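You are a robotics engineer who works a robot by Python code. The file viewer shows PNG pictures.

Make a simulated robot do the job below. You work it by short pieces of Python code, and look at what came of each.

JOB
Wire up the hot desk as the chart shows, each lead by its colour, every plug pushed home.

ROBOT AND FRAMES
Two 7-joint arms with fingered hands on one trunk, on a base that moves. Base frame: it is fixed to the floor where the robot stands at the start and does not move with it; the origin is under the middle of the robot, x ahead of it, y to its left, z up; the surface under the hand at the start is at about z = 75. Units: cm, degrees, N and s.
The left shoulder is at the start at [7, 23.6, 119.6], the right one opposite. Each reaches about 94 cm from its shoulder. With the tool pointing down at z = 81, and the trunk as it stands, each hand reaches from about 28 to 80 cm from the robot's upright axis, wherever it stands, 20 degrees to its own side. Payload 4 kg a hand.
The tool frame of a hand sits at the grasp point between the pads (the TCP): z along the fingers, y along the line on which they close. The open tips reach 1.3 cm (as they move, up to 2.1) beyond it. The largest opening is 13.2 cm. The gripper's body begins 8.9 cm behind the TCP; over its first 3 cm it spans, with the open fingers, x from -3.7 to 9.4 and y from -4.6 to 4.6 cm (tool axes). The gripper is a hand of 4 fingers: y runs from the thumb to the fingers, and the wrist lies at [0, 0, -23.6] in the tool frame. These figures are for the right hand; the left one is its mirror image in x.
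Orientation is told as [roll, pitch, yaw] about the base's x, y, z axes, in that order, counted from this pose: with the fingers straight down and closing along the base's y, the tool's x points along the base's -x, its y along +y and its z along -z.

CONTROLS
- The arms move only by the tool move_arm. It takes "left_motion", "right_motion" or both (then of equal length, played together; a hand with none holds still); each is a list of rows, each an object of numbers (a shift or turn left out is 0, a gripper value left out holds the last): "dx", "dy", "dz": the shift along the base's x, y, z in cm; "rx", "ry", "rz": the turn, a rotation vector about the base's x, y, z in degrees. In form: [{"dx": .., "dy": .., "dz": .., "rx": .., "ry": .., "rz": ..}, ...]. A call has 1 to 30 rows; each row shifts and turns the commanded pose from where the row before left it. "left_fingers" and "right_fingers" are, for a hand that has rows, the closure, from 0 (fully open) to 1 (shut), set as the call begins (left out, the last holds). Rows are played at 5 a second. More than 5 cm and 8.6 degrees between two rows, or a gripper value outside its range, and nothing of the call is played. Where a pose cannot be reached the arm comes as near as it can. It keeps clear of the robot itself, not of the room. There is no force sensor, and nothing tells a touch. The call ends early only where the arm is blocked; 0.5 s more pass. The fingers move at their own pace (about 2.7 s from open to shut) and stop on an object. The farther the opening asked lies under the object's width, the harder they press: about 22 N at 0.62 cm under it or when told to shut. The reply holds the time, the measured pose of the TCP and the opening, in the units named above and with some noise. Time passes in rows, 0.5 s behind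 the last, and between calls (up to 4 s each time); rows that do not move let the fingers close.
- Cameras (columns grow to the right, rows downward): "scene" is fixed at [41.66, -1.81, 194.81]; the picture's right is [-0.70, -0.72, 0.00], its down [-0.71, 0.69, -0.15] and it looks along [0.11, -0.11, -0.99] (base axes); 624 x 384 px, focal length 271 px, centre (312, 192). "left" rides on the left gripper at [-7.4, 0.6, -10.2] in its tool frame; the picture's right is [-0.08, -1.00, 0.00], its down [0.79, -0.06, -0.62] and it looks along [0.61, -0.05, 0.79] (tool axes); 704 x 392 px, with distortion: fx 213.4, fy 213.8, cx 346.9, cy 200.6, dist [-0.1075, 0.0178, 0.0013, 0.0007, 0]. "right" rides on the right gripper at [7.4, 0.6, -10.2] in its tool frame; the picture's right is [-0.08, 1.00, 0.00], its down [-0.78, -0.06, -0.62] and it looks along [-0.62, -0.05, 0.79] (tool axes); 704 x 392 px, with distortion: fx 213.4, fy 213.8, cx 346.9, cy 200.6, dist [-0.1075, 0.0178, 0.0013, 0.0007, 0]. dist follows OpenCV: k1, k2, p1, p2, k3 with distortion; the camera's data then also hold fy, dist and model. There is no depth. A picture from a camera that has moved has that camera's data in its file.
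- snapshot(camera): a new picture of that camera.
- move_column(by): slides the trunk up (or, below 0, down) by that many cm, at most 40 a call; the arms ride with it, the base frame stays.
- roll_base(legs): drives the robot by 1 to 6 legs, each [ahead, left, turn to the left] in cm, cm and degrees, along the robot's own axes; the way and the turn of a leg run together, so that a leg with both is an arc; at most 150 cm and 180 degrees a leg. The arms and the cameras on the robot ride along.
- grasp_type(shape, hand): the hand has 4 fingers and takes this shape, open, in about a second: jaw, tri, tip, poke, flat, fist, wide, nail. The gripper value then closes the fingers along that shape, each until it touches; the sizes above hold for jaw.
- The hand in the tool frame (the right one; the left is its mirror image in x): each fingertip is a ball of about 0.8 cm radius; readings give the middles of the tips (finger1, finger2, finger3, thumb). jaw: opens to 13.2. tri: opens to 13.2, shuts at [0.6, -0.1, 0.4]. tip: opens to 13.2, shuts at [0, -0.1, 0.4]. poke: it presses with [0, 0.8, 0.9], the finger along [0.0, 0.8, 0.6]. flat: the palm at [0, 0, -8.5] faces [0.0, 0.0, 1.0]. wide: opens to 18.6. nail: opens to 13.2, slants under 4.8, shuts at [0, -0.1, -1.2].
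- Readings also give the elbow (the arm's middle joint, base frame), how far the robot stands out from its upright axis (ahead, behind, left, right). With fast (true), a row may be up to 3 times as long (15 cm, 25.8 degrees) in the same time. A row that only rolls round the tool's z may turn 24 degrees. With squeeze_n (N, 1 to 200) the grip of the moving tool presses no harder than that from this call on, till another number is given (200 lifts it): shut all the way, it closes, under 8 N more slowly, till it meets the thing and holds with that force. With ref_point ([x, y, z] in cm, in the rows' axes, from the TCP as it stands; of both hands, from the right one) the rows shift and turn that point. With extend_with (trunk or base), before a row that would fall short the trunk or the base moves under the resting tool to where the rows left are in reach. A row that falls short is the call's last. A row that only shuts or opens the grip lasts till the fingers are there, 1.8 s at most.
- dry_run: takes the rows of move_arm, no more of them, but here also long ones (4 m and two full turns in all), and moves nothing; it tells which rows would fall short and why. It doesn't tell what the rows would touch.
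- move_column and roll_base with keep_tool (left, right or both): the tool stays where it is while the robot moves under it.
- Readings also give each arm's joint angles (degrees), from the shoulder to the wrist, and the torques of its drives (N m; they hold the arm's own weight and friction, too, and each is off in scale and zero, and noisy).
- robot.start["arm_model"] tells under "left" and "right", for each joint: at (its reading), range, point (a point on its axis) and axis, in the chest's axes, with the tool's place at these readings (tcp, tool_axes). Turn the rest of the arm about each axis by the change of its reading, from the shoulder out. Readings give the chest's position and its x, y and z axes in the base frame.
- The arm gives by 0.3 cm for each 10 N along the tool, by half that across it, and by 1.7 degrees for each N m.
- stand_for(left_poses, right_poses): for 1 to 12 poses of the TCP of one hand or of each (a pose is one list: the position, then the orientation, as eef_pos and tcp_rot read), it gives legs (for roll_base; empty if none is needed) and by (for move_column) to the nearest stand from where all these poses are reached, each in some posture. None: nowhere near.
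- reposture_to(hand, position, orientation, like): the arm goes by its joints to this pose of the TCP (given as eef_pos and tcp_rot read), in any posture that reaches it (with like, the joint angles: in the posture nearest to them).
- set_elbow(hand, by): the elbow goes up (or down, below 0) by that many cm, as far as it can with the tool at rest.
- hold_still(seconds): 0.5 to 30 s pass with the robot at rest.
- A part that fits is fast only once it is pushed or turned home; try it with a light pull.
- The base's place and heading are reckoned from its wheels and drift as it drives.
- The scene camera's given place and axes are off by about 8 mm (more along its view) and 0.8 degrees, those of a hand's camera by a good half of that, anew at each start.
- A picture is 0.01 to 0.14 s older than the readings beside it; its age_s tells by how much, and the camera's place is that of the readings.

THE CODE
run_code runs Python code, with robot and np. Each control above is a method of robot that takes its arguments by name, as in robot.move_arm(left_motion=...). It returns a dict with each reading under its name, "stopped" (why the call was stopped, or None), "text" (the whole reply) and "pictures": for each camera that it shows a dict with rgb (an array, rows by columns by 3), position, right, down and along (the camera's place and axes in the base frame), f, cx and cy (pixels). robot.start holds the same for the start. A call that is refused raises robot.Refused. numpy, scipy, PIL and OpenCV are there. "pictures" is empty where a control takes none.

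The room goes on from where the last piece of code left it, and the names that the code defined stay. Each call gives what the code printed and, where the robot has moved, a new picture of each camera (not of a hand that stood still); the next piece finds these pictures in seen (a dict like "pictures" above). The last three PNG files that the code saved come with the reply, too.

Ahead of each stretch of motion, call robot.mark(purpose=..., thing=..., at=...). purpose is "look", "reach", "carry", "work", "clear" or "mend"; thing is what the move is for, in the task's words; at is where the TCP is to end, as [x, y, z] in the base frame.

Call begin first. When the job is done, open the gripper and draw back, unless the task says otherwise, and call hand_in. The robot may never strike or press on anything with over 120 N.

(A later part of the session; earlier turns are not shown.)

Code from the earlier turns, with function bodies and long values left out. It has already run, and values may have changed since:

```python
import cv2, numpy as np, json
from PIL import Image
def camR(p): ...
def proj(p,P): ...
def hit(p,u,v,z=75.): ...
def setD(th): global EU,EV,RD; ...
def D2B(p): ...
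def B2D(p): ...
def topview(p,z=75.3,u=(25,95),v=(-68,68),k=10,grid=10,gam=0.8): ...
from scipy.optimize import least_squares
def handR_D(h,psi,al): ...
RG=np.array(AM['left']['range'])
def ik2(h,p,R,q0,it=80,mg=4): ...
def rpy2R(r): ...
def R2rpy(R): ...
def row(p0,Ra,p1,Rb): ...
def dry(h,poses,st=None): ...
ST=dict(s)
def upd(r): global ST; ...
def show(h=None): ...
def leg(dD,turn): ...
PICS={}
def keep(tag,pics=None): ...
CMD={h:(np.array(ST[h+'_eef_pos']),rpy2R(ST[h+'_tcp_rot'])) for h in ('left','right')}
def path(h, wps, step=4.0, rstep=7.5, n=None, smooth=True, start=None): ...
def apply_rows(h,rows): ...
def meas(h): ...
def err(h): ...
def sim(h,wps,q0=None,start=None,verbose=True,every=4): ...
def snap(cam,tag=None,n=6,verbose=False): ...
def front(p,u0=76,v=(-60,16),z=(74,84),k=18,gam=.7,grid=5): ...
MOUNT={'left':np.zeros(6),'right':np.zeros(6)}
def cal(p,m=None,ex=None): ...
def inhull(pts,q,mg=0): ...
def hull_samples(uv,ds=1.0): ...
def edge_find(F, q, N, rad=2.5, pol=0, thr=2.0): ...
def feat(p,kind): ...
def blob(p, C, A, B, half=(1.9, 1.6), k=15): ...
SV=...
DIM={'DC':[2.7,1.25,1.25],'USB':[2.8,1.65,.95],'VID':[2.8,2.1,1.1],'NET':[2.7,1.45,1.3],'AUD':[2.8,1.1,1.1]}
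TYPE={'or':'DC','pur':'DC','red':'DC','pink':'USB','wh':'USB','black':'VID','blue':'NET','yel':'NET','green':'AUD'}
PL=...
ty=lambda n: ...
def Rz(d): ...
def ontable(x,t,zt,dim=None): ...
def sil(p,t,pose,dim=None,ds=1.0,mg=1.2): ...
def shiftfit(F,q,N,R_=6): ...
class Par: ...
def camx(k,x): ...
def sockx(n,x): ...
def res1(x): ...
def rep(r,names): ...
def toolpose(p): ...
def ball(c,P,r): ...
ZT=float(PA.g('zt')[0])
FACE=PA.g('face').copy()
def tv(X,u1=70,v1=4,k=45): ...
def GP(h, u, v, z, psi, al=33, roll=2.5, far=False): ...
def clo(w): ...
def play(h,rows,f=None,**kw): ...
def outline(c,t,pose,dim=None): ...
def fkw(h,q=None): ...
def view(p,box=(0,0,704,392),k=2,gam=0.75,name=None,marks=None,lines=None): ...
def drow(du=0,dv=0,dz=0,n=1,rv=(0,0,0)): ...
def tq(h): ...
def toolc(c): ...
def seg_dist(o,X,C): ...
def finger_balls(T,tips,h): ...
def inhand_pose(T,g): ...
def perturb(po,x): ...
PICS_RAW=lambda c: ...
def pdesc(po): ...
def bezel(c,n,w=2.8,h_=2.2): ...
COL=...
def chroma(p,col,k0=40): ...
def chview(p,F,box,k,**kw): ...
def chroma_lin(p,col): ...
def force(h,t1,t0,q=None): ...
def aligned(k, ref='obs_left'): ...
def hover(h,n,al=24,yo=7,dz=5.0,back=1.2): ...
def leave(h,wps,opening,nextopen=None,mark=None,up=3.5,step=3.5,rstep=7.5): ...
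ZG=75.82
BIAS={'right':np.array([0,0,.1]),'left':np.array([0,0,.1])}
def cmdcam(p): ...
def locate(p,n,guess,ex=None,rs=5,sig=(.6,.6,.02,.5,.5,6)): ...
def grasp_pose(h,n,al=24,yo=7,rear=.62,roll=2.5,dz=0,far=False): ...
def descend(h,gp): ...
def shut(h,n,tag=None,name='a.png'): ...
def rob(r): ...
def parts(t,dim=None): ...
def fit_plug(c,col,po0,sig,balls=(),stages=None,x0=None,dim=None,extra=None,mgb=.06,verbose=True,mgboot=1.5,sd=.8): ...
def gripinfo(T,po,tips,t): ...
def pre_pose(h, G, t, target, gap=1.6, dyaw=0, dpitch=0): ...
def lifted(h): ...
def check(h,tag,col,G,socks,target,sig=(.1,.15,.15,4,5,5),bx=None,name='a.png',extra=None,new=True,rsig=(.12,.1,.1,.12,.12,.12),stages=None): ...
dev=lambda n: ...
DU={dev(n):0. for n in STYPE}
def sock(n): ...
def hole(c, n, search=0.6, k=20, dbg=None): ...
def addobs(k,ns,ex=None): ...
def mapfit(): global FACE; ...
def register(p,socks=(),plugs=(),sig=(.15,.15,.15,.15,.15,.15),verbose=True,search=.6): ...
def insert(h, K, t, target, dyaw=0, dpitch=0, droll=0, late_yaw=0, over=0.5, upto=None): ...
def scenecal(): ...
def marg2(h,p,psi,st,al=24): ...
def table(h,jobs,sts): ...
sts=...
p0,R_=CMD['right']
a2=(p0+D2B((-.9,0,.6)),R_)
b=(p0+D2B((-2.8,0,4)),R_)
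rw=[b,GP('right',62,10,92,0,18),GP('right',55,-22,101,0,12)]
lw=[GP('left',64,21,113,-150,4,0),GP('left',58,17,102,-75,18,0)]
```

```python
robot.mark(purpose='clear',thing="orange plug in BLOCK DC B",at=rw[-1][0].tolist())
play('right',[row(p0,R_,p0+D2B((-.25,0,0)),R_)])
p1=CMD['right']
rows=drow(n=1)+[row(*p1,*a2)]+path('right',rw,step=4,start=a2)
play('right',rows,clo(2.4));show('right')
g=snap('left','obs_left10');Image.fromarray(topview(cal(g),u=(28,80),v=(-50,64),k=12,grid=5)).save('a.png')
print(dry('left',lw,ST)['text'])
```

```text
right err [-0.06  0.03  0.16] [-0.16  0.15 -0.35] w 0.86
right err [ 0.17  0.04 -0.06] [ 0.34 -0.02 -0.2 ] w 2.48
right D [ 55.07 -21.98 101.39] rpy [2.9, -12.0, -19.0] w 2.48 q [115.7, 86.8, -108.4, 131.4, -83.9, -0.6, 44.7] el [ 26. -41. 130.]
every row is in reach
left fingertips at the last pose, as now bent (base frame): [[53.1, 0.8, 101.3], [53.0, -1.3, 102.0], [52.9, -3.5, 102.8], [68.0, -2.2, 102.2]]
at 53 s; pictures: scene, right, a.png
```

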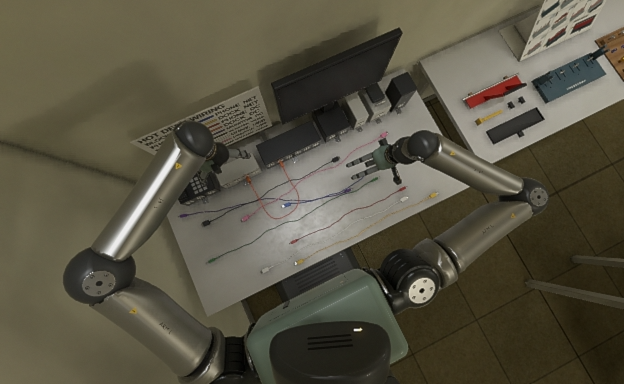

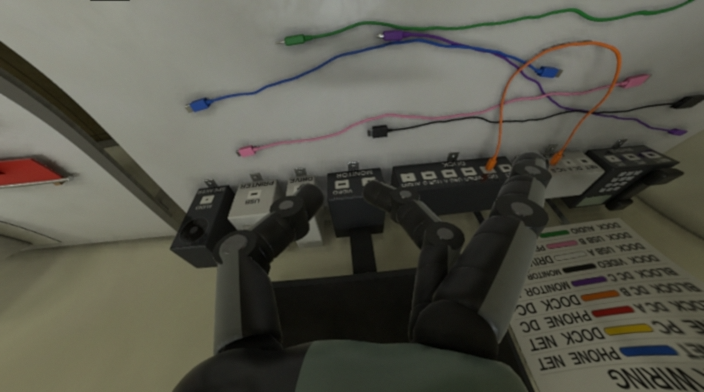

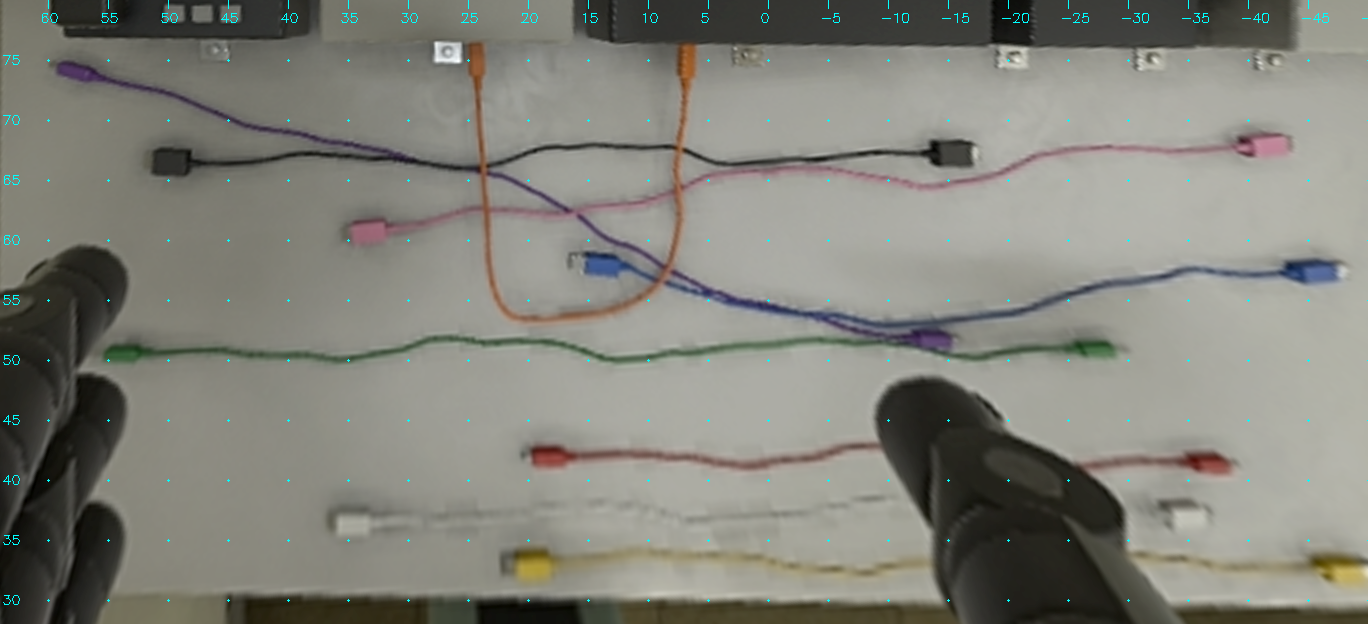

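```python
keep('s3',{'right':seen['right']})
robot.mark(purpose='reach',thing="pink lead's right plug",at=D2B((68,-40,76.2)).tolist())
upd(robot.grasp_type(shape='tip',hand='left'))
CMD['left']=meas('left')
play('left',path('left',lw,step=4),clo(2.9));show('left');print(ST['left_fingertips'])
g=snap('left','L_a')
xy=np.array(ST['robot x, y, heading']);cur=B2D((xy[0],xy[1],0));print(cur,xy)
before={h:(CMD[h][0].copy(),CMD[h][1].copy()) for h in CMD};xy0=xy.copy()
r=upd(robot.roll_base(legs=[leg((17-cur[0],-22-cur[1]),-18.2-22-xy[2])]))
print(ST['robot x, y, heading'],B2D(ST['robot x, y, heading'][:2]+[0]),ST['stopped']);show()
for h in CMD:CMD[h]=meas(h)
g=snap('left','L_b')
```

```text
left err [-0.09 -0.    0.08] [-0.12  0.07  0.17] w 2.93
left D [ 57.87  17.13 102.52] rpy [0.1, 18.1, 87.0] w 2.93 q [107.5, 28.1, -102.6, 122.9, -61.0, 4.1, 21.9] el [ 52.  54. 138.]
[[-2.3, 10.26, -1.14], [-0.08, 2.29, 0.5], [2.33, 10.3, -1.28], [0.02, -2.39, 0.34]]
[14.39787356 17.71310918  0.        ] [ 19.21  12.33 -18.4 ]
[9.3, -26.47, -40.1] [ 17.10224537 -22.24104546   0.        ] None
left D [ 57.38 -38.24 102.43] rpy [0.3, 17.9, 65.3] w 2.94 q [107.5, 28.0, -102.6, 122.7, -61.0, 4.3, 21.8] el [ 66.  -2. 138.]
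right D [ 40.46 -73.81 101.47] rpy [3.0, -11.9, -40.4] w 2.48 q [115.8, 86.7, -108.3, 131.3, -84.2, -0.5, 44.7] el [  7. -80. 130.]
at 60 s; pictures: scene, right, left
```

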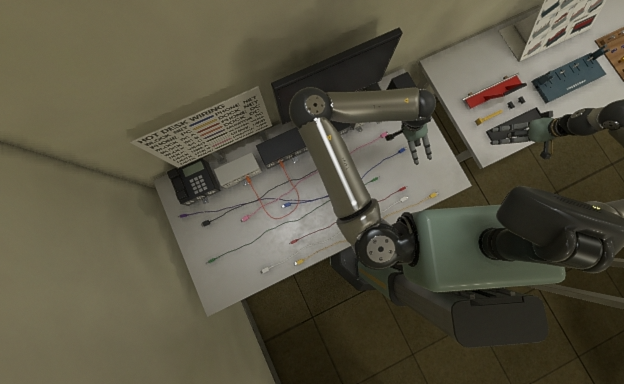

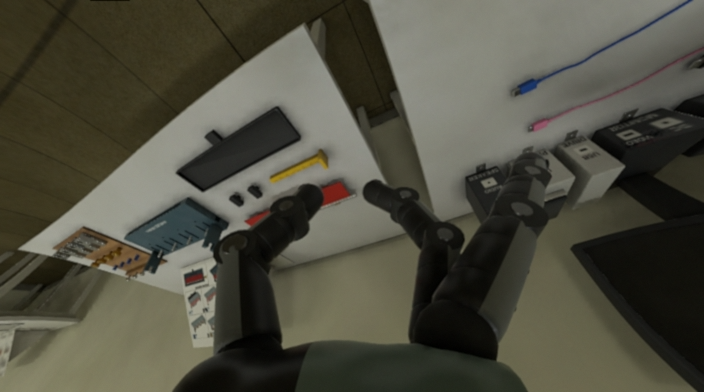

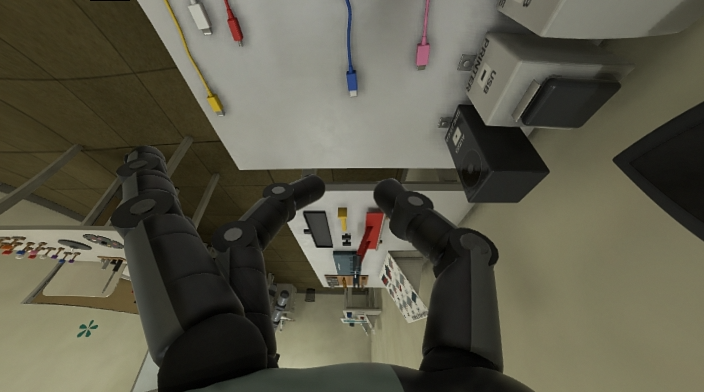

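```python
def hover(h,n,al=24,yo=7,dz=5.0,back=1.2,far=False):
    u_,v_,ps=PL[n];sg=(1 if h=='right' else -1)*(-1 if far else 1);f=np.array([np.cos(np.radians(ps)),np.sin(np.radians(ps))])
    x=np.array([u_,v_])-f*(DIM[ty(n)][0]/2-.62+back);return GP(h,x[0],x[1],ZG+dz,ps+sg*yo,al,2.5,far)
gc=cal(PICS['L_b'])
for n in('pinkR','blueR'):print(PL[n],locate(PICS['L_b'],n,PL[n] if n=='pinkR' else (57.3,-45.3,-90),rs=8)[0])
hv=hover('left','pinkR',dz=5.5)
print(dry('left',[hv,grasp_pose('left','pinkR'),GP('left',67,-40,81,-80,24),GP('left',68,-41.7,80,-7,24),GP('left',74.5,-41.7,79.7,-7,24)],ST)['text'])
robot.mark(purpose='reach',thing="pink lead's right plug",at=hv[0].tolist())
play('left',path('left',[hv],step=3.2));show('left')
p=snap('left','pinkR_pre')
```

```text
plug x [-0.06  0.08  0.   -0.13  0.    4.1  -0.64] +- [0.04 0.02 0.02 0.5  0.5  1.26 0.11] n 69 res 0.28
pinkR [ 67.7  -40.44 -85.42]
[67.93538162305296, -40.92590460517269, -89.51449653299278] [67.7023221023426, -40.442001984991286, -85.4188834476421]
plug x [-0.02  0.03 -0.    0.01  0.    4.77  0.12] +- [0.04 0.02 0.02 0.49 0.5  1.43 0.11] n 59 res 0.09
blueR [ 57.36 -44.29 -85.23]
[57.43030761999018, -45.727815934905735, -90.19498189678961] [57.35658740561006, -44.285765070294744, -85.22871774321106]
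every row is in reach
left fingertips at the last pose, as now bent (base frame): [[51.0, -70.9, 80.8], [56.9, -64.8, 79.9], [54.8, -72.6, 82.8], [58.8, -60.6, 79.9]]
left err [0.13 0.01 0.  ] [-0.15 -0.29  0.34] w 2.94
left D [ 68.09 -38.76  81.74] rpy [2.4, 24.1, 66.6] w 2.94 q [83.5, 28.9, -115.1, 93.1, -38.7, -0.4, -11.7] el [ 67.  -1. 124.]
at 63 s; pictures: scene, left
```

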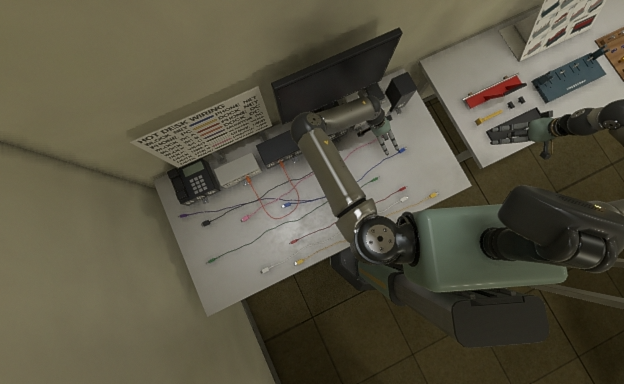

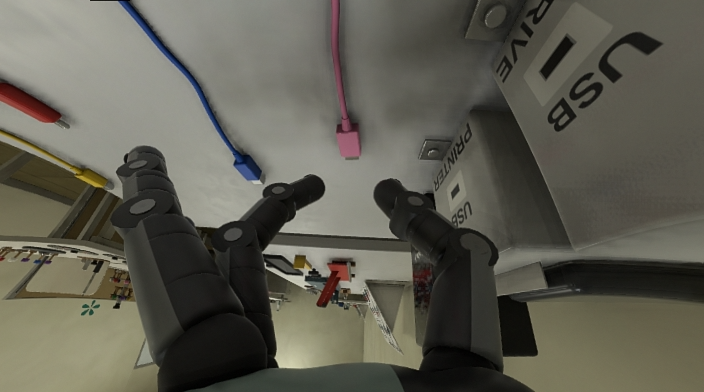

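```python
ims=[]
for k in('orR_pre','pinkR_pre'):
    q=PICS[k];c=cal(q);T=toolc(c)
    ims.append(view(q,(280,160,420,230),10,gam=.6,lines=[ball(c,T[0]+T[1]@q['tips'][i],r_) for i,r_ in((1,.72),(3,.92))]))
Image.fromarray(np.vstack(ims)).save('a.png')
Image.fromarray(np.vstack([front(cal(PICS[k]),u0=76.2,v=(-58,18),k=18) for k in('L_a','L_b','pinkR_pre')])).save('b.png')
view(PICS['L_a'],name='c.png');
```

```text
at 63 s; pictures: a.png, b.png, c.png
```

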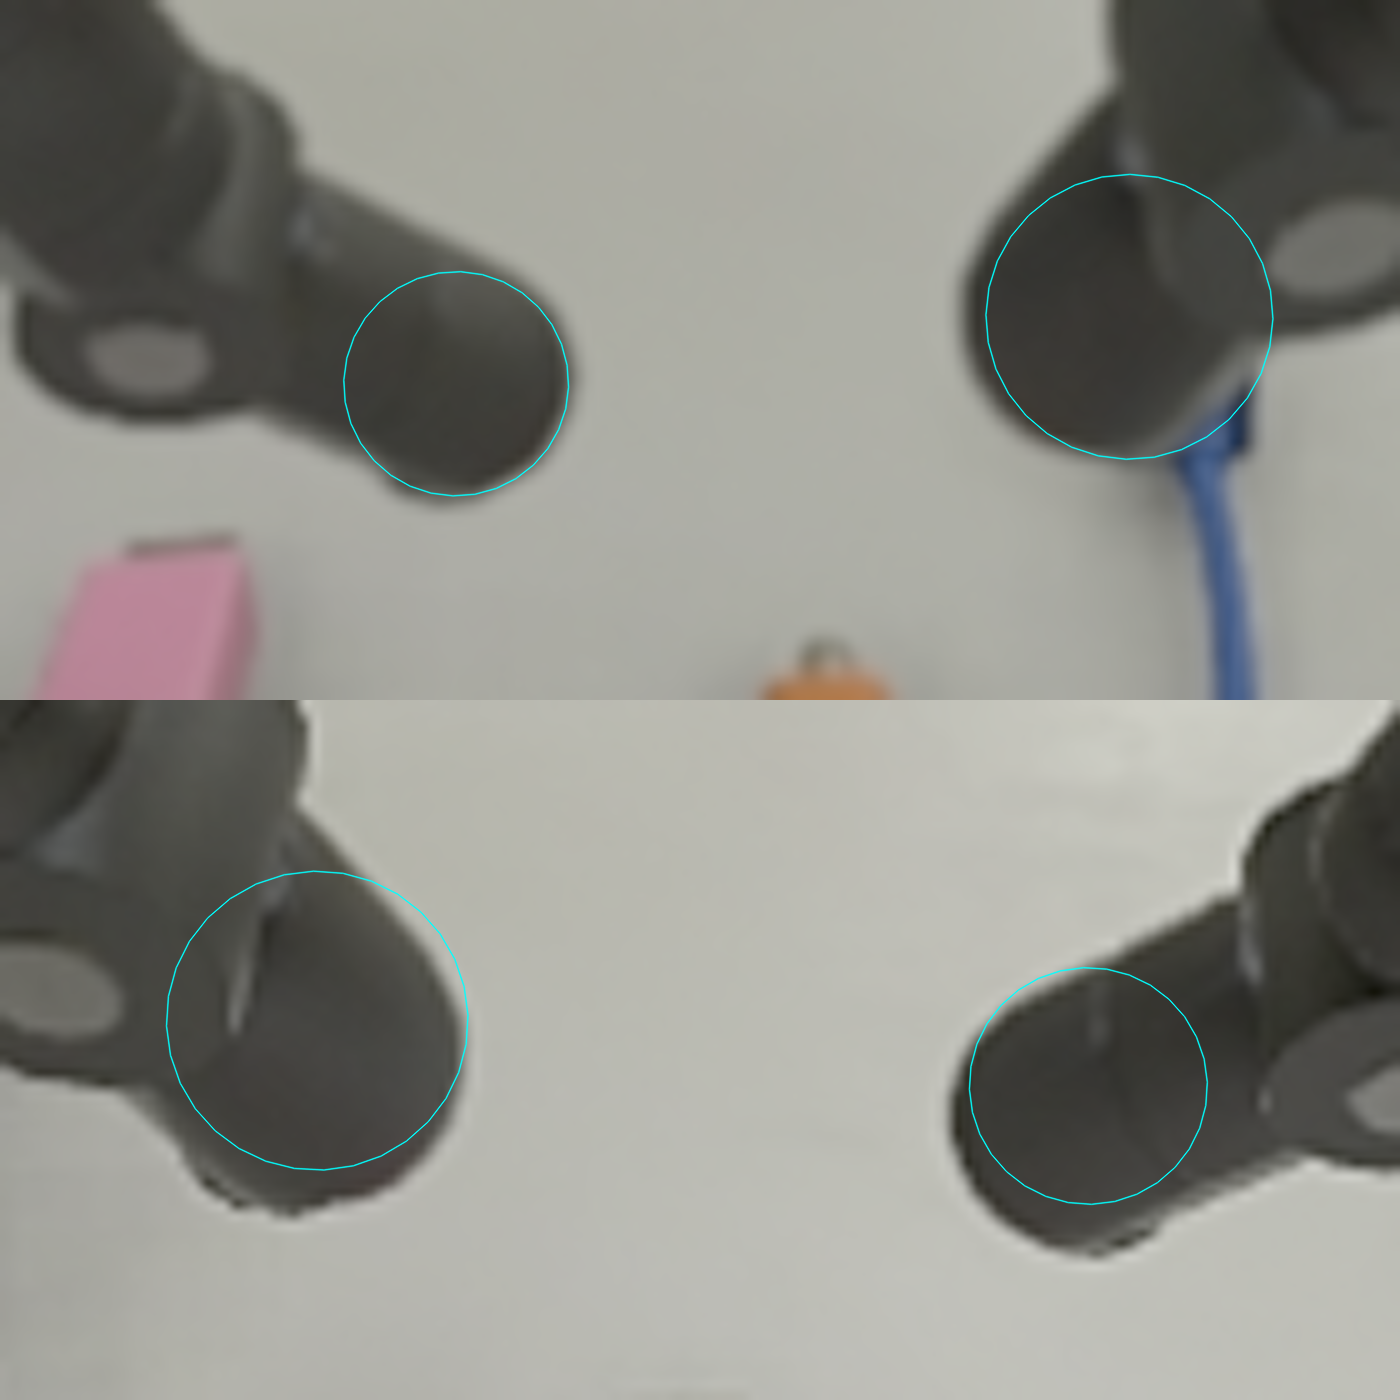

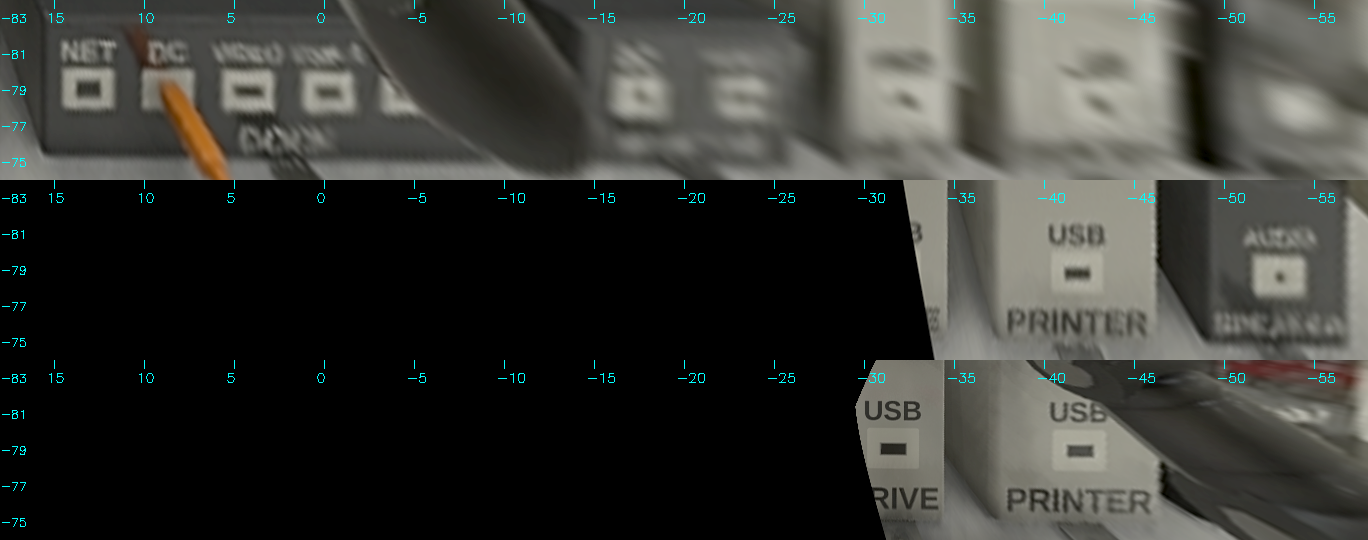

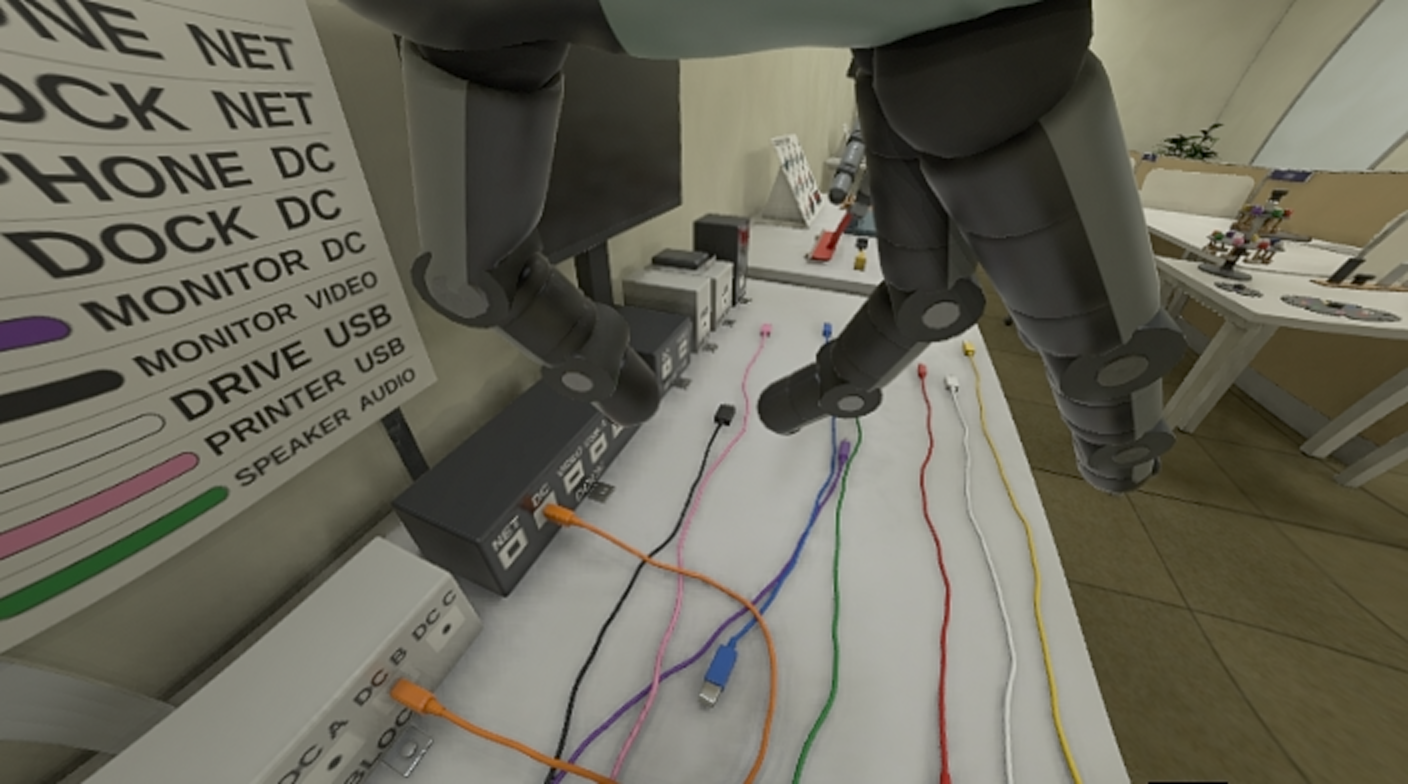

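```python
def tip_arc(q,i,r_):
    c=cal(q);T=toolc(c);C=T[0]+T[1]@q['tips'][i];d=C-c['position'];d/=np.linalg.norm(d)
    yin=T[1][:,1]*(-1 if i==1 else 1);a=yin-d*(yin@d);a/=np.linalg.norm(a);b=T[1][:,2]-d*(T[1][:,2]@d)-a*(T[1][:,2]@a);b/=np.linalg.norm(b)
    t=np.radians(np.linspace(-45,65,18));Dn=np.cos(t)[:,None]*a+np.sin(t)[:,None]*b
    uv=proj(c,C+r_*Dn);N=uv-proj(c,C);N/=np.linalg.norm(N,axis=1)[:,None]
    off,ok,_=edge_find(feat(q,'luma'),uv,N,rad=5,pol=1,thr=6);return Dn[ok]@T[1],N[ok],(uv+N*off[:,None])[ok]
ARC=[(k,i)+tip_arc(PICS[k],i,r_) for k in('orR_pre','orL_pre','orL_low','pinkR_pre','L_b') for i,r_ in((1,.75),(3,.92))]
PICS['s3_right']['meas']=(PICS['s3_right']['tcp'],PICS['s3_right']['R'])
NEW=('L_b','pinkR_pre')
SO=[]
for k,ns in {'L_a':['dNET','dVID','dUA','bC','bA'],'L_b':['prn','spk'],'pinkR_pre':['drv','prn'],'s3_right':['mVID','dAUD','dUB','dUA','prn','spk']}.items():
    for n in ns:
        uv,q_=hole(cal(PICS[k]),n,.9);print(k,n,round(q_,2),end='; ')
        if q_>.75:SO.append((k,n,uv))
PL['blueR']=[57.3,-44.7,-86];PL['blueL']=[58,13.7,87];PL['pinkR']=[67.9,-40.7,-86]
pv2={'s3_right':['pinkR','blueR','blackR','blueL'],'orR_pre':['pinkR'],'L_a':['pinkR','blackR','blueL'],'L_b':['pinkR','blueR'],'pinkR_pre':['pinkR','blueR'],'obs_left10':['pinkR','blueR','blackR','blueL','pinkL']}
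PA=Par();PA.add('left',MOUNT['left'],[.3,.3,.3,.2,.2,.2]);PA.add('drift',np.zeros(3),[.3,.3,.3]);PA.add('zt',ZT,.08);PA.add('tipp',[.75,0,0,.92,0,0],[.1,.1,.1,.1,.1,.1])
for n in('prn','spk','bC'):PA.add(n,[SV[n]],.12)
for n in('pinkR','blueR','blackR','blueL','pinkL'):PA.add(n,PL[n],[1,1,8])
DIM['USB']=[2.77,1.65,1.1]
for t_ in('USB','NET','VID'):PA.add(t_,DIM[t_],.15 if t_!='VID' else .03)
for k in set(pv2):PA.add('ex'+k,np.zeros(6),[.09,.09,.09,.1,.1,.1])
CB=D2B((17,-22,0))
def camx(k,x):
    q=PICS[k];d=cal(q,PA.g('left',x) if q['cam']=='left' else None,PA.g('ex'+k,x))
    if k in NEW:
        b=PA.g('drift',x);Rb=Rz(b[2]);d['position']=Rb@(d['position']-CB)+CB+D2B([b[0],b[1],0]);d['right'],d['down'],d['along']=camR(d)@Rb.T
    return d
for it in range(5):
    ED=[]
    for k,ns in pv2.items():
        C=camx(k,PA.x)
        for n in ns:
            t_=ty(n);dim=PA.g(t_);pose=ontable(PA.g(n),t_,PA.g('zt')[0],dim);I,J,Wt,N,uv=sil(C,t_,pose,dim,ds=1.5)
            if it==0:continue
            if it==1:uv=uv+shiftfit(feat(PICS[k],'rgb') if n[:-1] not in COL else chroma(PICS[k],n[:-1]),uv,N,5)
            off,ok,b=edge_find(feat(PICS[k],'rgb'),uv,N,rad=2.5 if it<3 else 1.5,thr=6)
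            ED.append((k,n,I[ok],J[ok],Wt[ok,None],N[ok],(uv+N*off[:,None])[ok]))
    def res3(x):
        C={k:camx(k,x) for k in pv2};r=[(x-PA.x0)/PA.sig];B={t_:parts(t_,PA.g(t_,x))[0] for t_ in('USB','NET','VID')}
        for k,n,uv in SO:
            S_=sock(n)
            if n in PA.ix:S_[1]=PA.g(n,x)[0]
            r.append(rob((proj(C[k],D2B(S_))-uv)/.2))
        tp_=PA.g('tipp',x)
        for k,i,Dn,N,m in ARC:
            q=PICS[k];c=cal(q,PA.g('left',x) if q['cam']=='left' else None);T=toolpose(q);e=tp_[:3] if i==1 else tp_[3:]
            r.append(((proj(c,T[0]+(q['tips'][i]+[0,e[1],e[2]]+e[0]*Dn)@T[1].T)-m)*N).sum(1)/2.5)
        for k,n,I,J,Wt,N,m in ED:
            po=ontable(PA.g(n,x),ty(n),PA.g('zt',x)[0],PA.g(ty(n),x));b=B[ty(n)]
            r.append(rob(((proj(C[k],po[0]+b[I]@po[1].T)*(1-Wt)+proj(C[k],po[0]+b[J]@po[1].T)*Wt-m)*N).sum(1)/.3)*.3/.8)
        return np.concatenate(r)
    r=least_squares(res3,PA.x,max_nfev=10,x_scale=PA.sig);PA.x=r.x
print();rep(r,[n for n in PA.ix]);print((r.fun[len(PA.x):len(PA.x)+2*len(SO)]*.2).round(2))
ims=[]
for k,n in (('pinkR_pre','pinkR'),('pinkR_pre','blueR'),('L_b','pinkR'),('L_b','blueR'),('L_a','blueL'),('orR_pre','pinkR')):
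    C=camx(k,PA.x);po=ontable(PA.g(n),ty(n),PA.g('zt')[0],PA.g(ty(n)));u=np.round(proj(C,po[0]));ims.append(view(PICS[k],(u[0]-25,u[1]-28,u[0]+25,u[1]+32),9,lines=outline(C,ty(n),po,PA.g(ty(n)))))
Image.fromarray(np.vstack([np.hstack(ims[:3]),np.hstack(ims[3:])])).save('a.png')
```

```text
L_a dNET 0.98; L_a dVID 0.97; L_a dUA 0.95; L_a bC 0.98; L_a bA 0.98; L_b prn 0.98; L_b spk 0.95; pinkR_pre drv 0.96; pinkR_pre prn 0.97; s3_right mVID 0.97; s3_right dAUD 0.92; s3_right dUB 0.95; s3_right dUA 0.95; s3_right prn 0.97; s3_right spk 0.89; 
left [-0.34 -0.11  0.1  -0.03  0.39  0.27] +- [0.04 0.04 0.08 0.1  0.09 0.08]
drift [ 0.15  0.19 -0.  ] +- [0.09 0.15 0.13]
zt [75.12] +- [0.04]
tipp [ 0.73  0.01 -0.08  0.95  0.08 -0.08] +- [0.05 0.06 0.05 0.06 0.06 0.05]
prn [-41.68] +- [0.04]
spk [-52.66] +- [0.06]
bC [20.21] +- [0.03]
pinkR [ 67.67 -40.43 -86.11] +- [0.03 0.04 0.6 ]
blueR [ 57.4  -44.33 -84.57] +- [0.04 0.05 1.01]
blackR [ 66.99 -14.76 -89.47] +- [0.04 0.05 1.97]
blueL [57.73 13.98 83.33] +- [0.03 0.05 1.29]
pinkL [60.31 33.2  96.15] +- [0.12 0.12 5.24]
USB [2.73 1.55 1.2 ] +- [0.05 0.02 0.05]
NET [2.62 1.48 1.28] +- [0.05 0.02 0.04]
VID [2.67 2.03 1.17] +- [0.03 0.03 0.03]
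exL_b [ 0.03  0.07  0.01  0.03 -0.03  0.02] +- [0.07 0.07 0.07 0.09 0.09 0.09]
exs3_right [-0.15  0.    0.1  -0.03  0.04  0.04] +- [0.05 0.06 0.05 0.06 0.07 0.05]
exorR_pre [-0.04 -0.01 -0.06  0.02  0.01 -0.01] +- [0.05 0.08 0.06 0.09 0.1  0.1 ]
exobs_left10 [-0.04 -0.02 -0.    0.05  0.02  0.03] +- [0.08 0.08 0.08 0.08 0.08 0.08]
expinkR_pre [-0.01 -0.06 -0.02  0.03  0.03 -0.02] +- [0.07 0.07 0.05 0.09 0.09 0.09]
exL_a [ 0.09 -0.    0.02 -0.06 -0.07  0.04] +- [0.06 0.07 0.06 0.08 0.08 0.08]
[ 0.02  0.06  0.01  0.03 -0.03  0.14 -0.02 -0.05 -0.05 -0.06  0.02  0.02
  0.13  0.06  0.05  0.03 -0.25 -0.12 -0.09  0.02  0.03  0.05  0.01  0.03
  0.09 -0.01  0.01 -0.02 -0.04 -0.  ]
at 63 s; pictures: a.png
```

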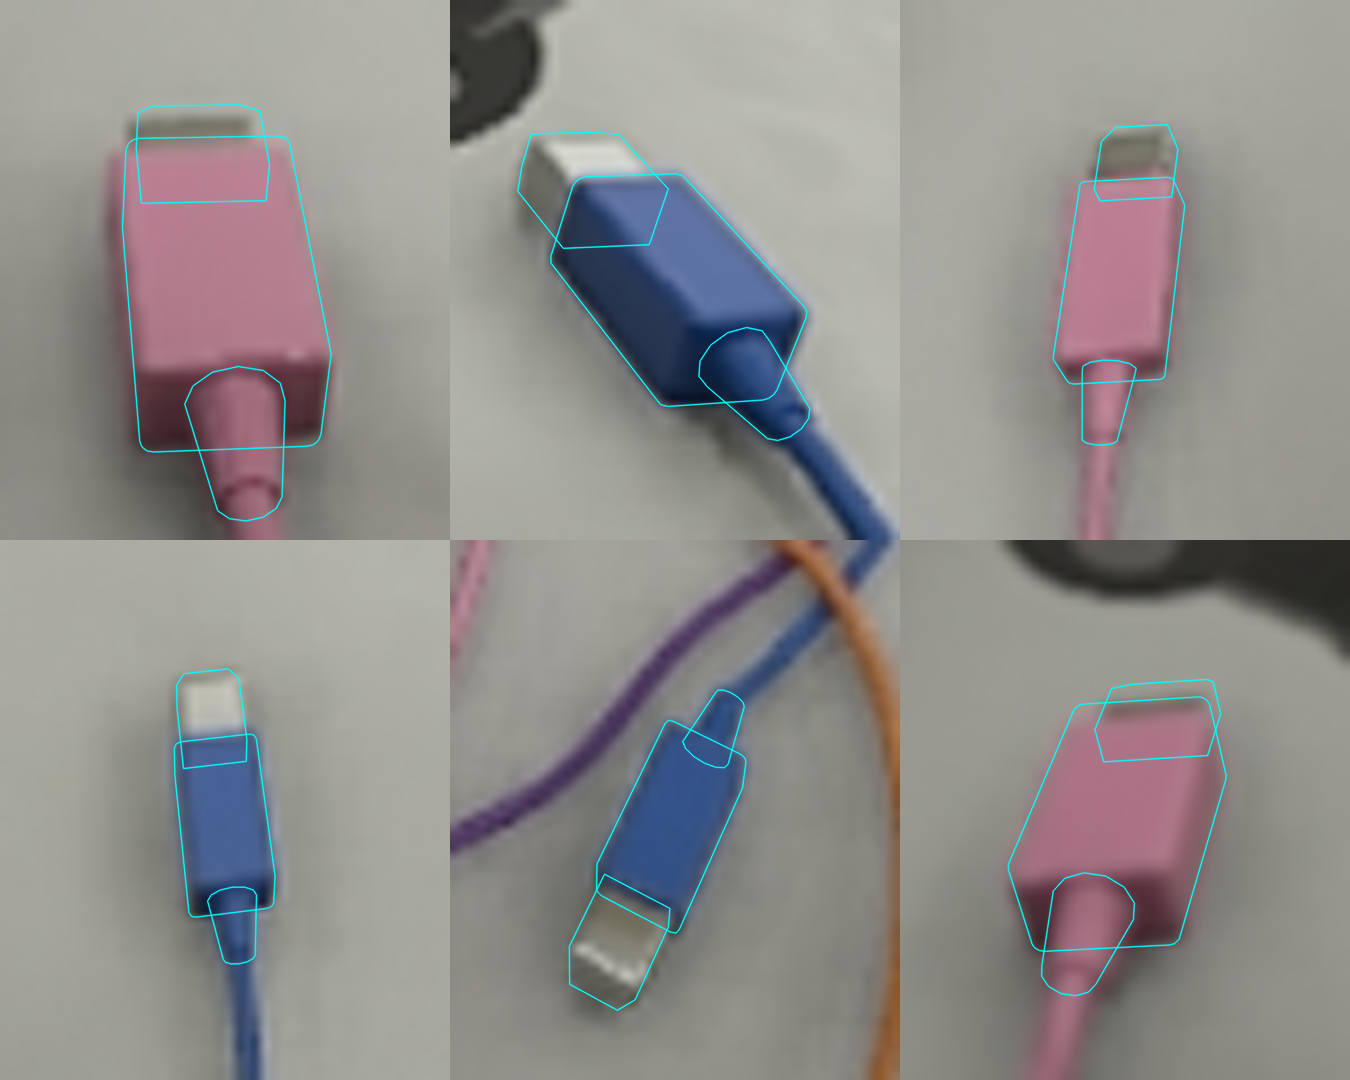

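```python
for it in range(4):
    ED=[]
    for k,ns in pv2.items():
        C=camx(k,PA.x)
        for n in ns:
            t_=ty(n);dim=PA.g(t_);pose=ontable(PA.g(n),t_,PA.g('zt')[0],dim);I,J,Wt,N,uv=sil(C,t_,pose,dim,ds=1.2)
            if n[:-1]=='pink':off,ok,b=edge_find(chroma(PICS[k],'pink',150),uv,N,rad=3 if it<2 else 1.5,thr=1.5,pol=-1)
            else:off,ok,b=edge_find(feat(PICS[k],'rgb'),uv,N,rad=1.5,thr=6)
            ED.append((k,n,I[ok],J[ok],Wt[ok,None],N[ok],(uv+N*off[:,None])[ok]))
    r=least_squares(res3,PA.x,max_nfev=10,x_scale=PA.sig);PA.x=r.x
rep(r,[n for n in PA.ix]);print((r.fun[len(PA.x):len(PA.x)+2*len(SO)]*.2).round(2))
ims=[]
for k,n in (('pinkR_pre','pinkR'),('pinkR_pre','blueR'),('L_b','pinkR'),('L_b','blueR'),('L_a','blueL'),('orR_pre','pinkR')):
    C=camx(k,PA.x);po=ontable(PA.g(n),ty(n),PA.g('zt')[0],PA.g(ty(n)));u=np.round(proj(C,po[0]));ims.append(view(PICS[k],(u[0]-25,u[1]-28,u[0]+25,u[1]+32),9,lines=outline(C,ty(n),po,PA.g(ty(n)))))
Image.fromarray(np.vstack([np.hstack(ims[:3]),np.hstack(ims[3:])])).save('a.png')
```

```text
left [-0.34 -0.12  0.12 -0.05  0.39  0.27] +- [0.04 0.04 0.08 0.09 0.09 0.08]
drift [ 0.17  0.2  -0.  ] +- [0.09 0.15 0.13]
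zt [75.11] +- [0.04]
tipp [ 0.73  0.01 -0.07  0.95  0.08 -0.08] +- [0.05 0.06 0.05 0.06 0.06 0.05]
prn [-41.66] +- [0.04]
spk [-52.63] +- [0.06]
bC [20.21] +- [0.03]
pinkR [ 67.74 -40.52 -84.2 ] +- [0.03 0.04 0.51]
blueR [ 57.42 -44.34 -84.49] +- [0.04 0.05 0.9 ]
blackR [ 66.99 -14.76 -89.14] +- [0.04 0.04 1.72]
blueL [57.74 13.98 83.4 ] +- [0.03 0.05 1.13]
pinkL [60.38 33.35 95.63] +- [0.08 0.11 3.16]
USB [2.67 1.63 1.07] +- [0.04 0.02 0.04]
NET [2.61 1.48 1.29] +- [0.04 0.02 0.03]
VID [2.67 2.03 1.17] +- [0.03 0.03 0.03]
exL_b [ 0.03  0.08 -0.01  0.04 -0.04  0.01] +- [0.07 0.07 0.07 0.09 0.09 0.09]
exs3_right [-0.14 -0.    0.08 -0.03  0.04  0.05] +- [0.05 0.06 0.05 0.06 0.07 0.05]
exorR_pre [-0.03  0.04 -0.01  0.01  0.01 -0.01] +- [0.04 0.07 0.06 0.09 0.1  0.1 ]
exobs_left10 [-0.04 -0.03 -0.01  0.05  0.02  0.05] +- [0.08 0.08 0.08 0.08 0.08 0.08]
expinkR_pre [-0.01 -0.07 -0.03  0.01  0.05 -0.01] +- [0.07 0.07 0.05 0.09 0.08 0.09]
exL_a [ 0.1   0.01  0.02 -0.05 -0.08  0.03] +- [0.06 0.07 0.06 0.08 0.08 0.08]
[ 0.01  0.07 -0.    0.04 -0.04  0.14 -0.02 -0.04 -0.04 -0.07  0.01  0.07
  0.11  0.11  0.05 -0.   -0.31 -0.17 -0.11  0.05  0.03  0.08  0.02  0.06
  0.1   0.02  0.04 -0.   -0.01  0.02]
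at 63 s; pictures: a.png
```

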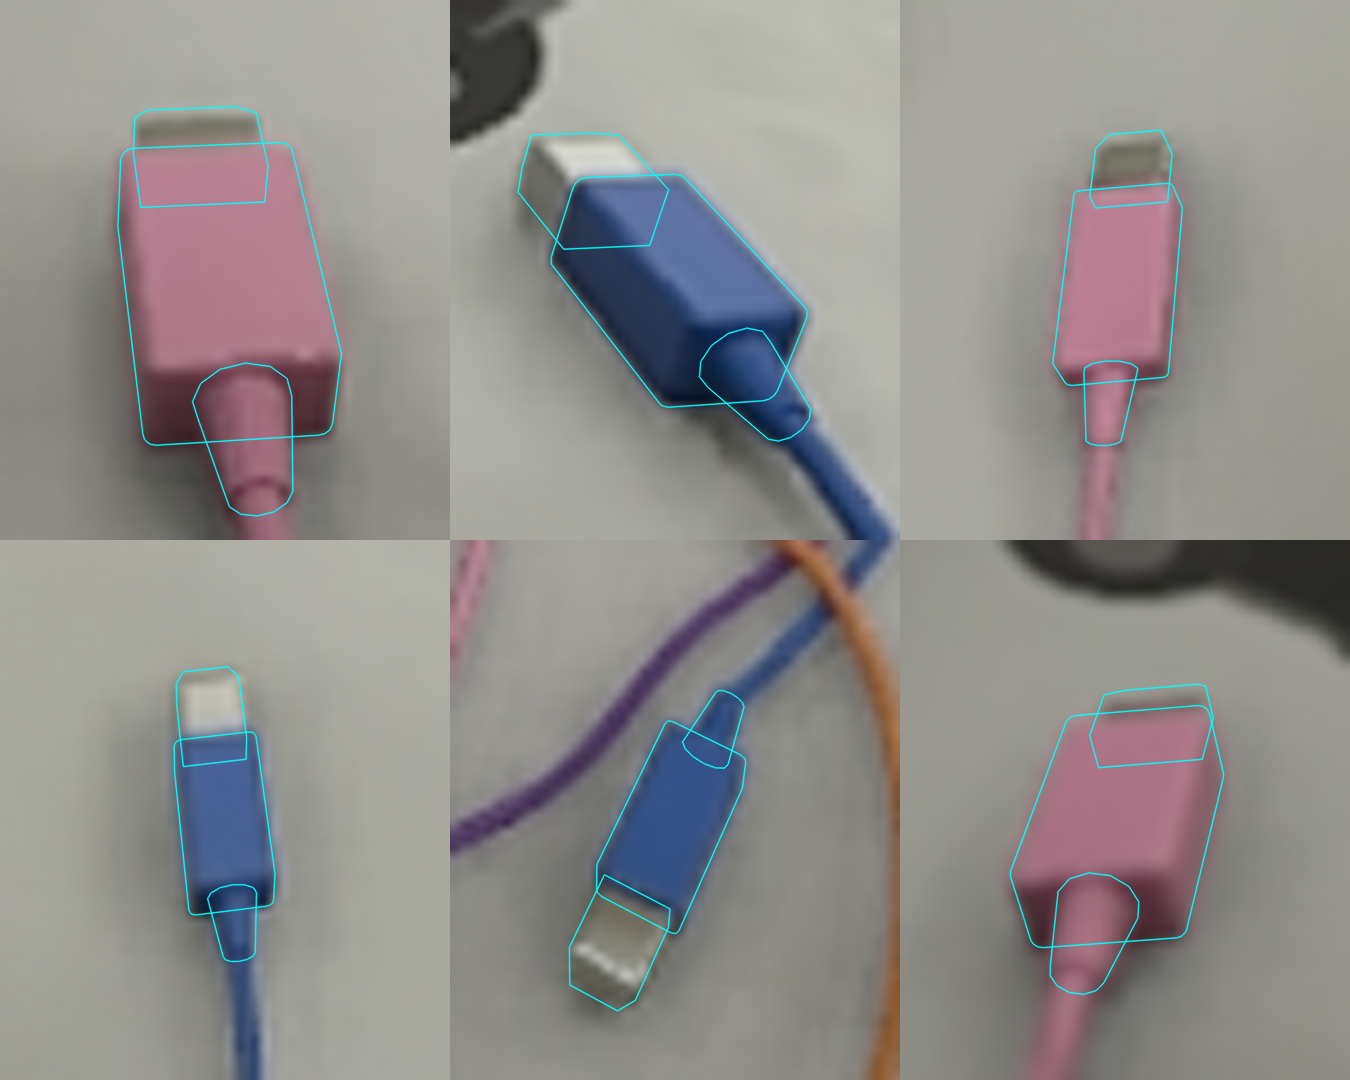

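```python
MOUNT['left']=PA.g('left').copy();ZT=float(PA.g('zt')[0]);dr_=PA.g('drift')
for t_ in('USB','NET','VID'):DIM[t_]=PA.g(t_).tolist()
DIM['USB']=[2.64,1.61,1.06];DIM['AUD'][0]=2.62
for n in('prn','spk','bC'):SV[n]=float(PA.g(n)[0])
for n in('pinkR','blueR','blackR','blueL','pinkL'):PL[n]=PA.g(n).tolist()
FACE[0]-=dr_[0]
for n in SV:SV[n]-=dr_[1]
for n in PL:PL[n]=[PL[n][0]-dr_[0],PL[n][1]-dr_[1],PL[n][2]]
for d in DU:DU[d]=0.
p=PICS['pinkR_pre'];c=cal(p,ex=PA.g('expinkR_pre'));T=toolc(c);BIAS['left']=T[0]-CMD['left'][0];print('bias',B2D(BIAS['left']).round(2))
_chroma=chroma
def chroma(p,col,k0=None): return _chroma(p,col,k0 or (120 if col=='pink' else 50))
def locate(p,n,guess,ex=None,rs=5,sig=(.6,.6,.02,.5,.5,6),stages=None):
    c=cal(p,ex=ex);col=n[:-1];t=TYPE[col];po=ontable(guess,t,ZT)
    I,J,Wt,N,uv=sil(c,t,po);F=chroma(c,col) if col in COL else feat(c,'rgb');sh=shiftfit(F,uv,N,rs)
    u0=proj(c,po[0])+sh;X=B2D(hit(c,*u0,po[0][2]));po=ontable((X[0],X[1],guess[2]),t,ZT)
    stages=stages or ([(F,r_,-1,2) for r_ in(4,3,2,1.5)] if col in COL else None)
    po,m=fit_plug(c,col,po,sig,stages=stages);X=B2D(po[0]);R=RD.T@po[1];out=[float(X[0]),float(X[1]),float(np.degrees(np.arctan2(R[1,0],R[0,0])))]
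    print(n,np.round(out,2));u0=proj(c,po[0]);r_=max(16,int(213*2.4/np.linalg.norm(po[0]-c['position'])))
    return out,view(p,(u0[0]-r_,u0[1]-r_,u0[0]+r_,u0[1]+r_),max(4,300//r_),lines=outline(c,t,po),marks=m)
print(np.round(PL['pinkR'],2));PL['pinkR'],im=locate(cmdcam(p),'pinkR',PL['pinkR'],rs=2)
def grasp_pose(h,n,al=24,yo=7,rear=.62,roll=.5,dz=0,far=False,shift=0):
    u_,v_,ps=PL[n];sg=(1 if h=='right' else -1)*(-1 if far else 1);f=np.array([np.cos(np.radians(ps)),np.sin(np.radians(ps))])
    x=np.array([u_,v_])-f*(DIM[ty(n)][0]/2-rear)+shift*np.array([-f[1],f[0]]);P,R=GP(h,x[0],x[1],ZT+.87+dz,ps+sg*yo,al,roll,far);return P-BIAS[h],R
def shut(h,n,tag=None,name='a.png',close=True,extra=None,stages=None):
    col=n[:-1];t=ty(n)
    if close:play(h,drow(n=1),1.0);print(ST[h+'_fingertips'])
    p=snap(h,tag or n+'_shut');q=cmdcam(p);lagz=np.mean([LASTERR[h][-1][2],LASTERR[h][-2][2],toolpose(p)[0][2]-CMD[h][0][2]])-BIAS[h][2]
    q['position']=q['position']+[0,0,.7*lagz];print('lag z',round(lagz,2));c=cal(q);T=toolc(c)
    po0=ontable(PL[n],t,ZT);mid=T[0]+T[1]@((p['tips'][1]+p['tips'][3])/2+[0,.1,0]);po0=(po0[0]+po0[1][:,1]*((mid-po0[0])@po0[1][:,1]),po0[1])
    po,m=fit_plug(c,col,po0,[.07,.12,.08,4,3,4],finger_balls(T,p['tips'],h),extra=extra,stages=stages);print(pdesc(po));gripinfo(T,po,[p['tips'][1],p['tips'][3],np.array([2.3,7.72,.42]),np.array([-2.3,7.72,.42])],t)
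    u=proj(c,po[0]);bx=(u[0]-36,u[1]-32,u[0]+36,u[1]+36)
    Image.fromarray(np.hstack([view(p,bx,10,gam=.6),view(p,bx,10,gam=.6,lines=outline(c,t,po),marks=m)])).save(name)
    return (T[1].T@(po[0]-T[0]),T[1].T@po[1])
LASTERR={'left':[],'right':[]}
def play(h,rows,f=None,**kw):
    a={h+'_fingers':float(f)} if f is not None else {}
    r=upd(robot.move_arm(**{h+'_motion':rows},**a,**kw));apply_rows(h,rows);e=err(h);LASTERR[h].append(e[0]);print(h,'err',*e,'w',ST[h+'_grip_width'])
    if r.get('stopped') or np.abs(e[0]).max()>1.3 or np.abs(e[1]).max()>4: print(r['text'][:900]);raise RuntimeError('move fell short')
    return r
gp=grasp_pose('left','pinkR')
robot.mark(purpose='reach',thing="pink lead's right plug",at=gp[0].tolist())
play('left',descend('left',gp))
G0=shut('left','pinkR')
```

```text
bias [ 0.14 -0.04 -0.02]
[ 67.57 -40.72 -84.2 ]
plug x [-0.02  0.    0.    0.07  0.09 -0.17 -0.22] +- [0.03 0.01 0.02 0.48 0.47 0.53 0.08] n 113 res 0.14
pinkR [ 67.57 -40.71 -84.37]
left err [-0.11  0.02  0.07] [-0.2  -0.22  0.34] w 2.96
left err [ 0.02 -0.04  0.11] [-0.21 -0.31  0.39] w 1.4
[[-2.23, 9.92, -0.92], [0.0, 1.21, 0.43], [2.27, 9.94, -0.97], [-0.07, -1.63, 0.3]]
lag z 0.1
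plug x [-0.09 -0.06 -0.12 -2.    0.02 -1.03 -0.41] +- [0.06 0.01 0.04 1.14 0.82 0.55 0.14] n 83 res 0.14
(array([ 67.63, -40.61,  75.52]), 'yaw -85.4 down 0.0 roll -2.0')
tips in plug frame (from front) [array([-2.05, -1.29,  0.51]), array([-1.89,  1.54,  0.7 ]), array([-0.6 , -8.  ,  1.24]), array([-4.78, -7.53, -0.63])]
at 65 s; pictures: scene, left, a.png
```

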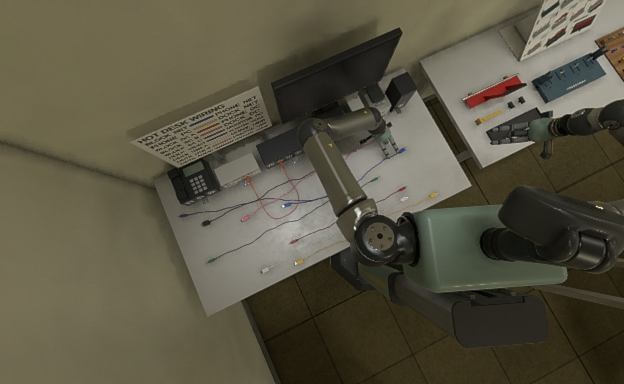

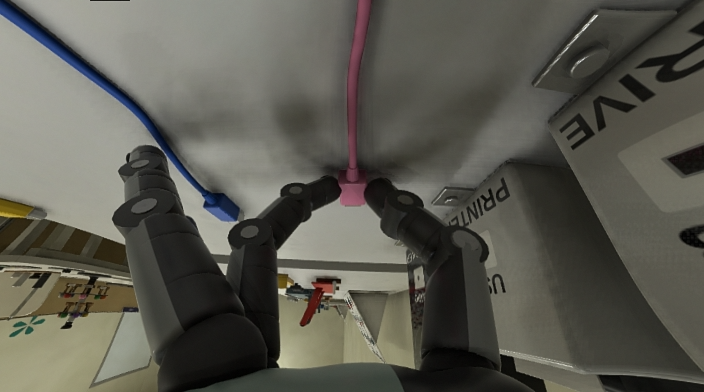

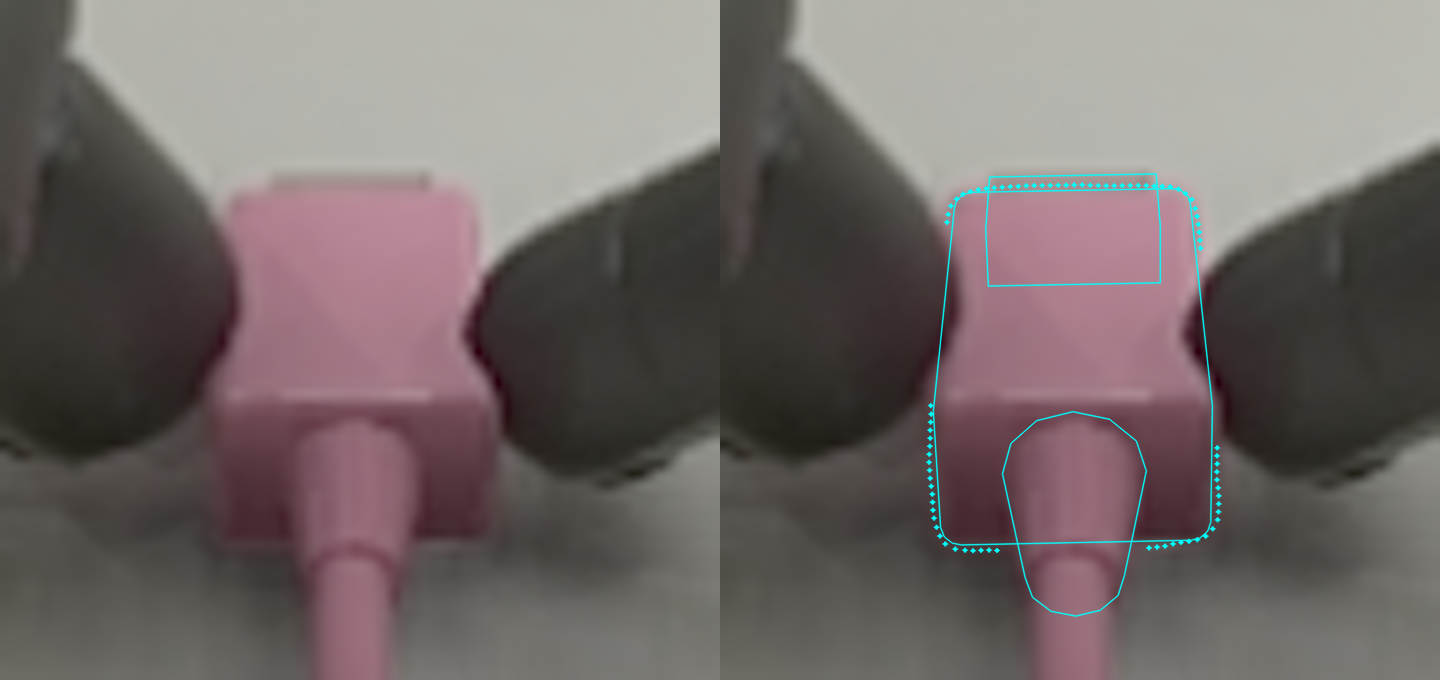

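```python
tlow=ST['left_joint torques']
pp=pre_pose('left',G0,'USB','prn',1.7);print(B2D(pp[0]),R2rpy(pp[1]))
r0,st=lifted('left')
w=[GP('left',67.2,-40.3,80,-70,24,.5),(pp[0]+D2B((-2.5,0,.1)),pp[1]),pp]
rows=r0+path('left',w,step=2.2,rstep=7.5,start=st);print(len(rows))
robot.mark(purpose='carry',thing="pink lead's plug to PRINTER USB",at=pp[0].tolist())
play('left',rows);show('left');print(ST['left_fingertips'])
K=check('left','pinkR_ins','pink',G0,['prn','drv','spk','mVID','mDC'],'prn')
```

```text
[ 70.75498074 -41.88388422  80.25038589] [ -2.08792071  23.9191813  155.03480645]
15
left err [0.1  0.08 0.03] [ 0.43 -0.33  0.07] w 1.33
left D [ 70.85 -41.8   80.28] rpy [-2.6, 24.2, 154.9] w 1.33 q [73.4, 5.4, -102.1, 78.0, -74.9, -37.8, 88.6] el [ 63. -15. 118.]
[[-2.21, 7.85, 0.38], [-0.01, 1.13, 0.46], [2.33, 8.26, 0.21], [-0.07, -1.63, 0.3]]
ex D [-0.11  0.15  0.1 ] [-0.02 -0.03  0.09] prn(0.98)[-0.1  0.1] drv(0.98)[0.3 0. ] spk(0.25)[-1.4  4.3] mVID(0.98)[-0.1 -0.1] mDC(0.98)[ 0.1 -0. ]
lag [-0.11  0.16  0.11]
plug x [-0.08 -0.03  0.01 -2.27  0.21 -1.75 -0.4 ] +- [0.08 0.01 0.05 1.1  0.82 0.54 0.15] n 85 res 0.13
(array([ 71.51, -41.71,  79.41]), 'yaw -1.9 down -0.2 roll -1.8') front-sock [-2.98  0.11  0.13] tip-sock [-1.88  0.07  0.13]
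idle tip [ 72.16 -50.23  80.76] clear when home -0.07
at 69 s; pictures: scene, left, a.png
```

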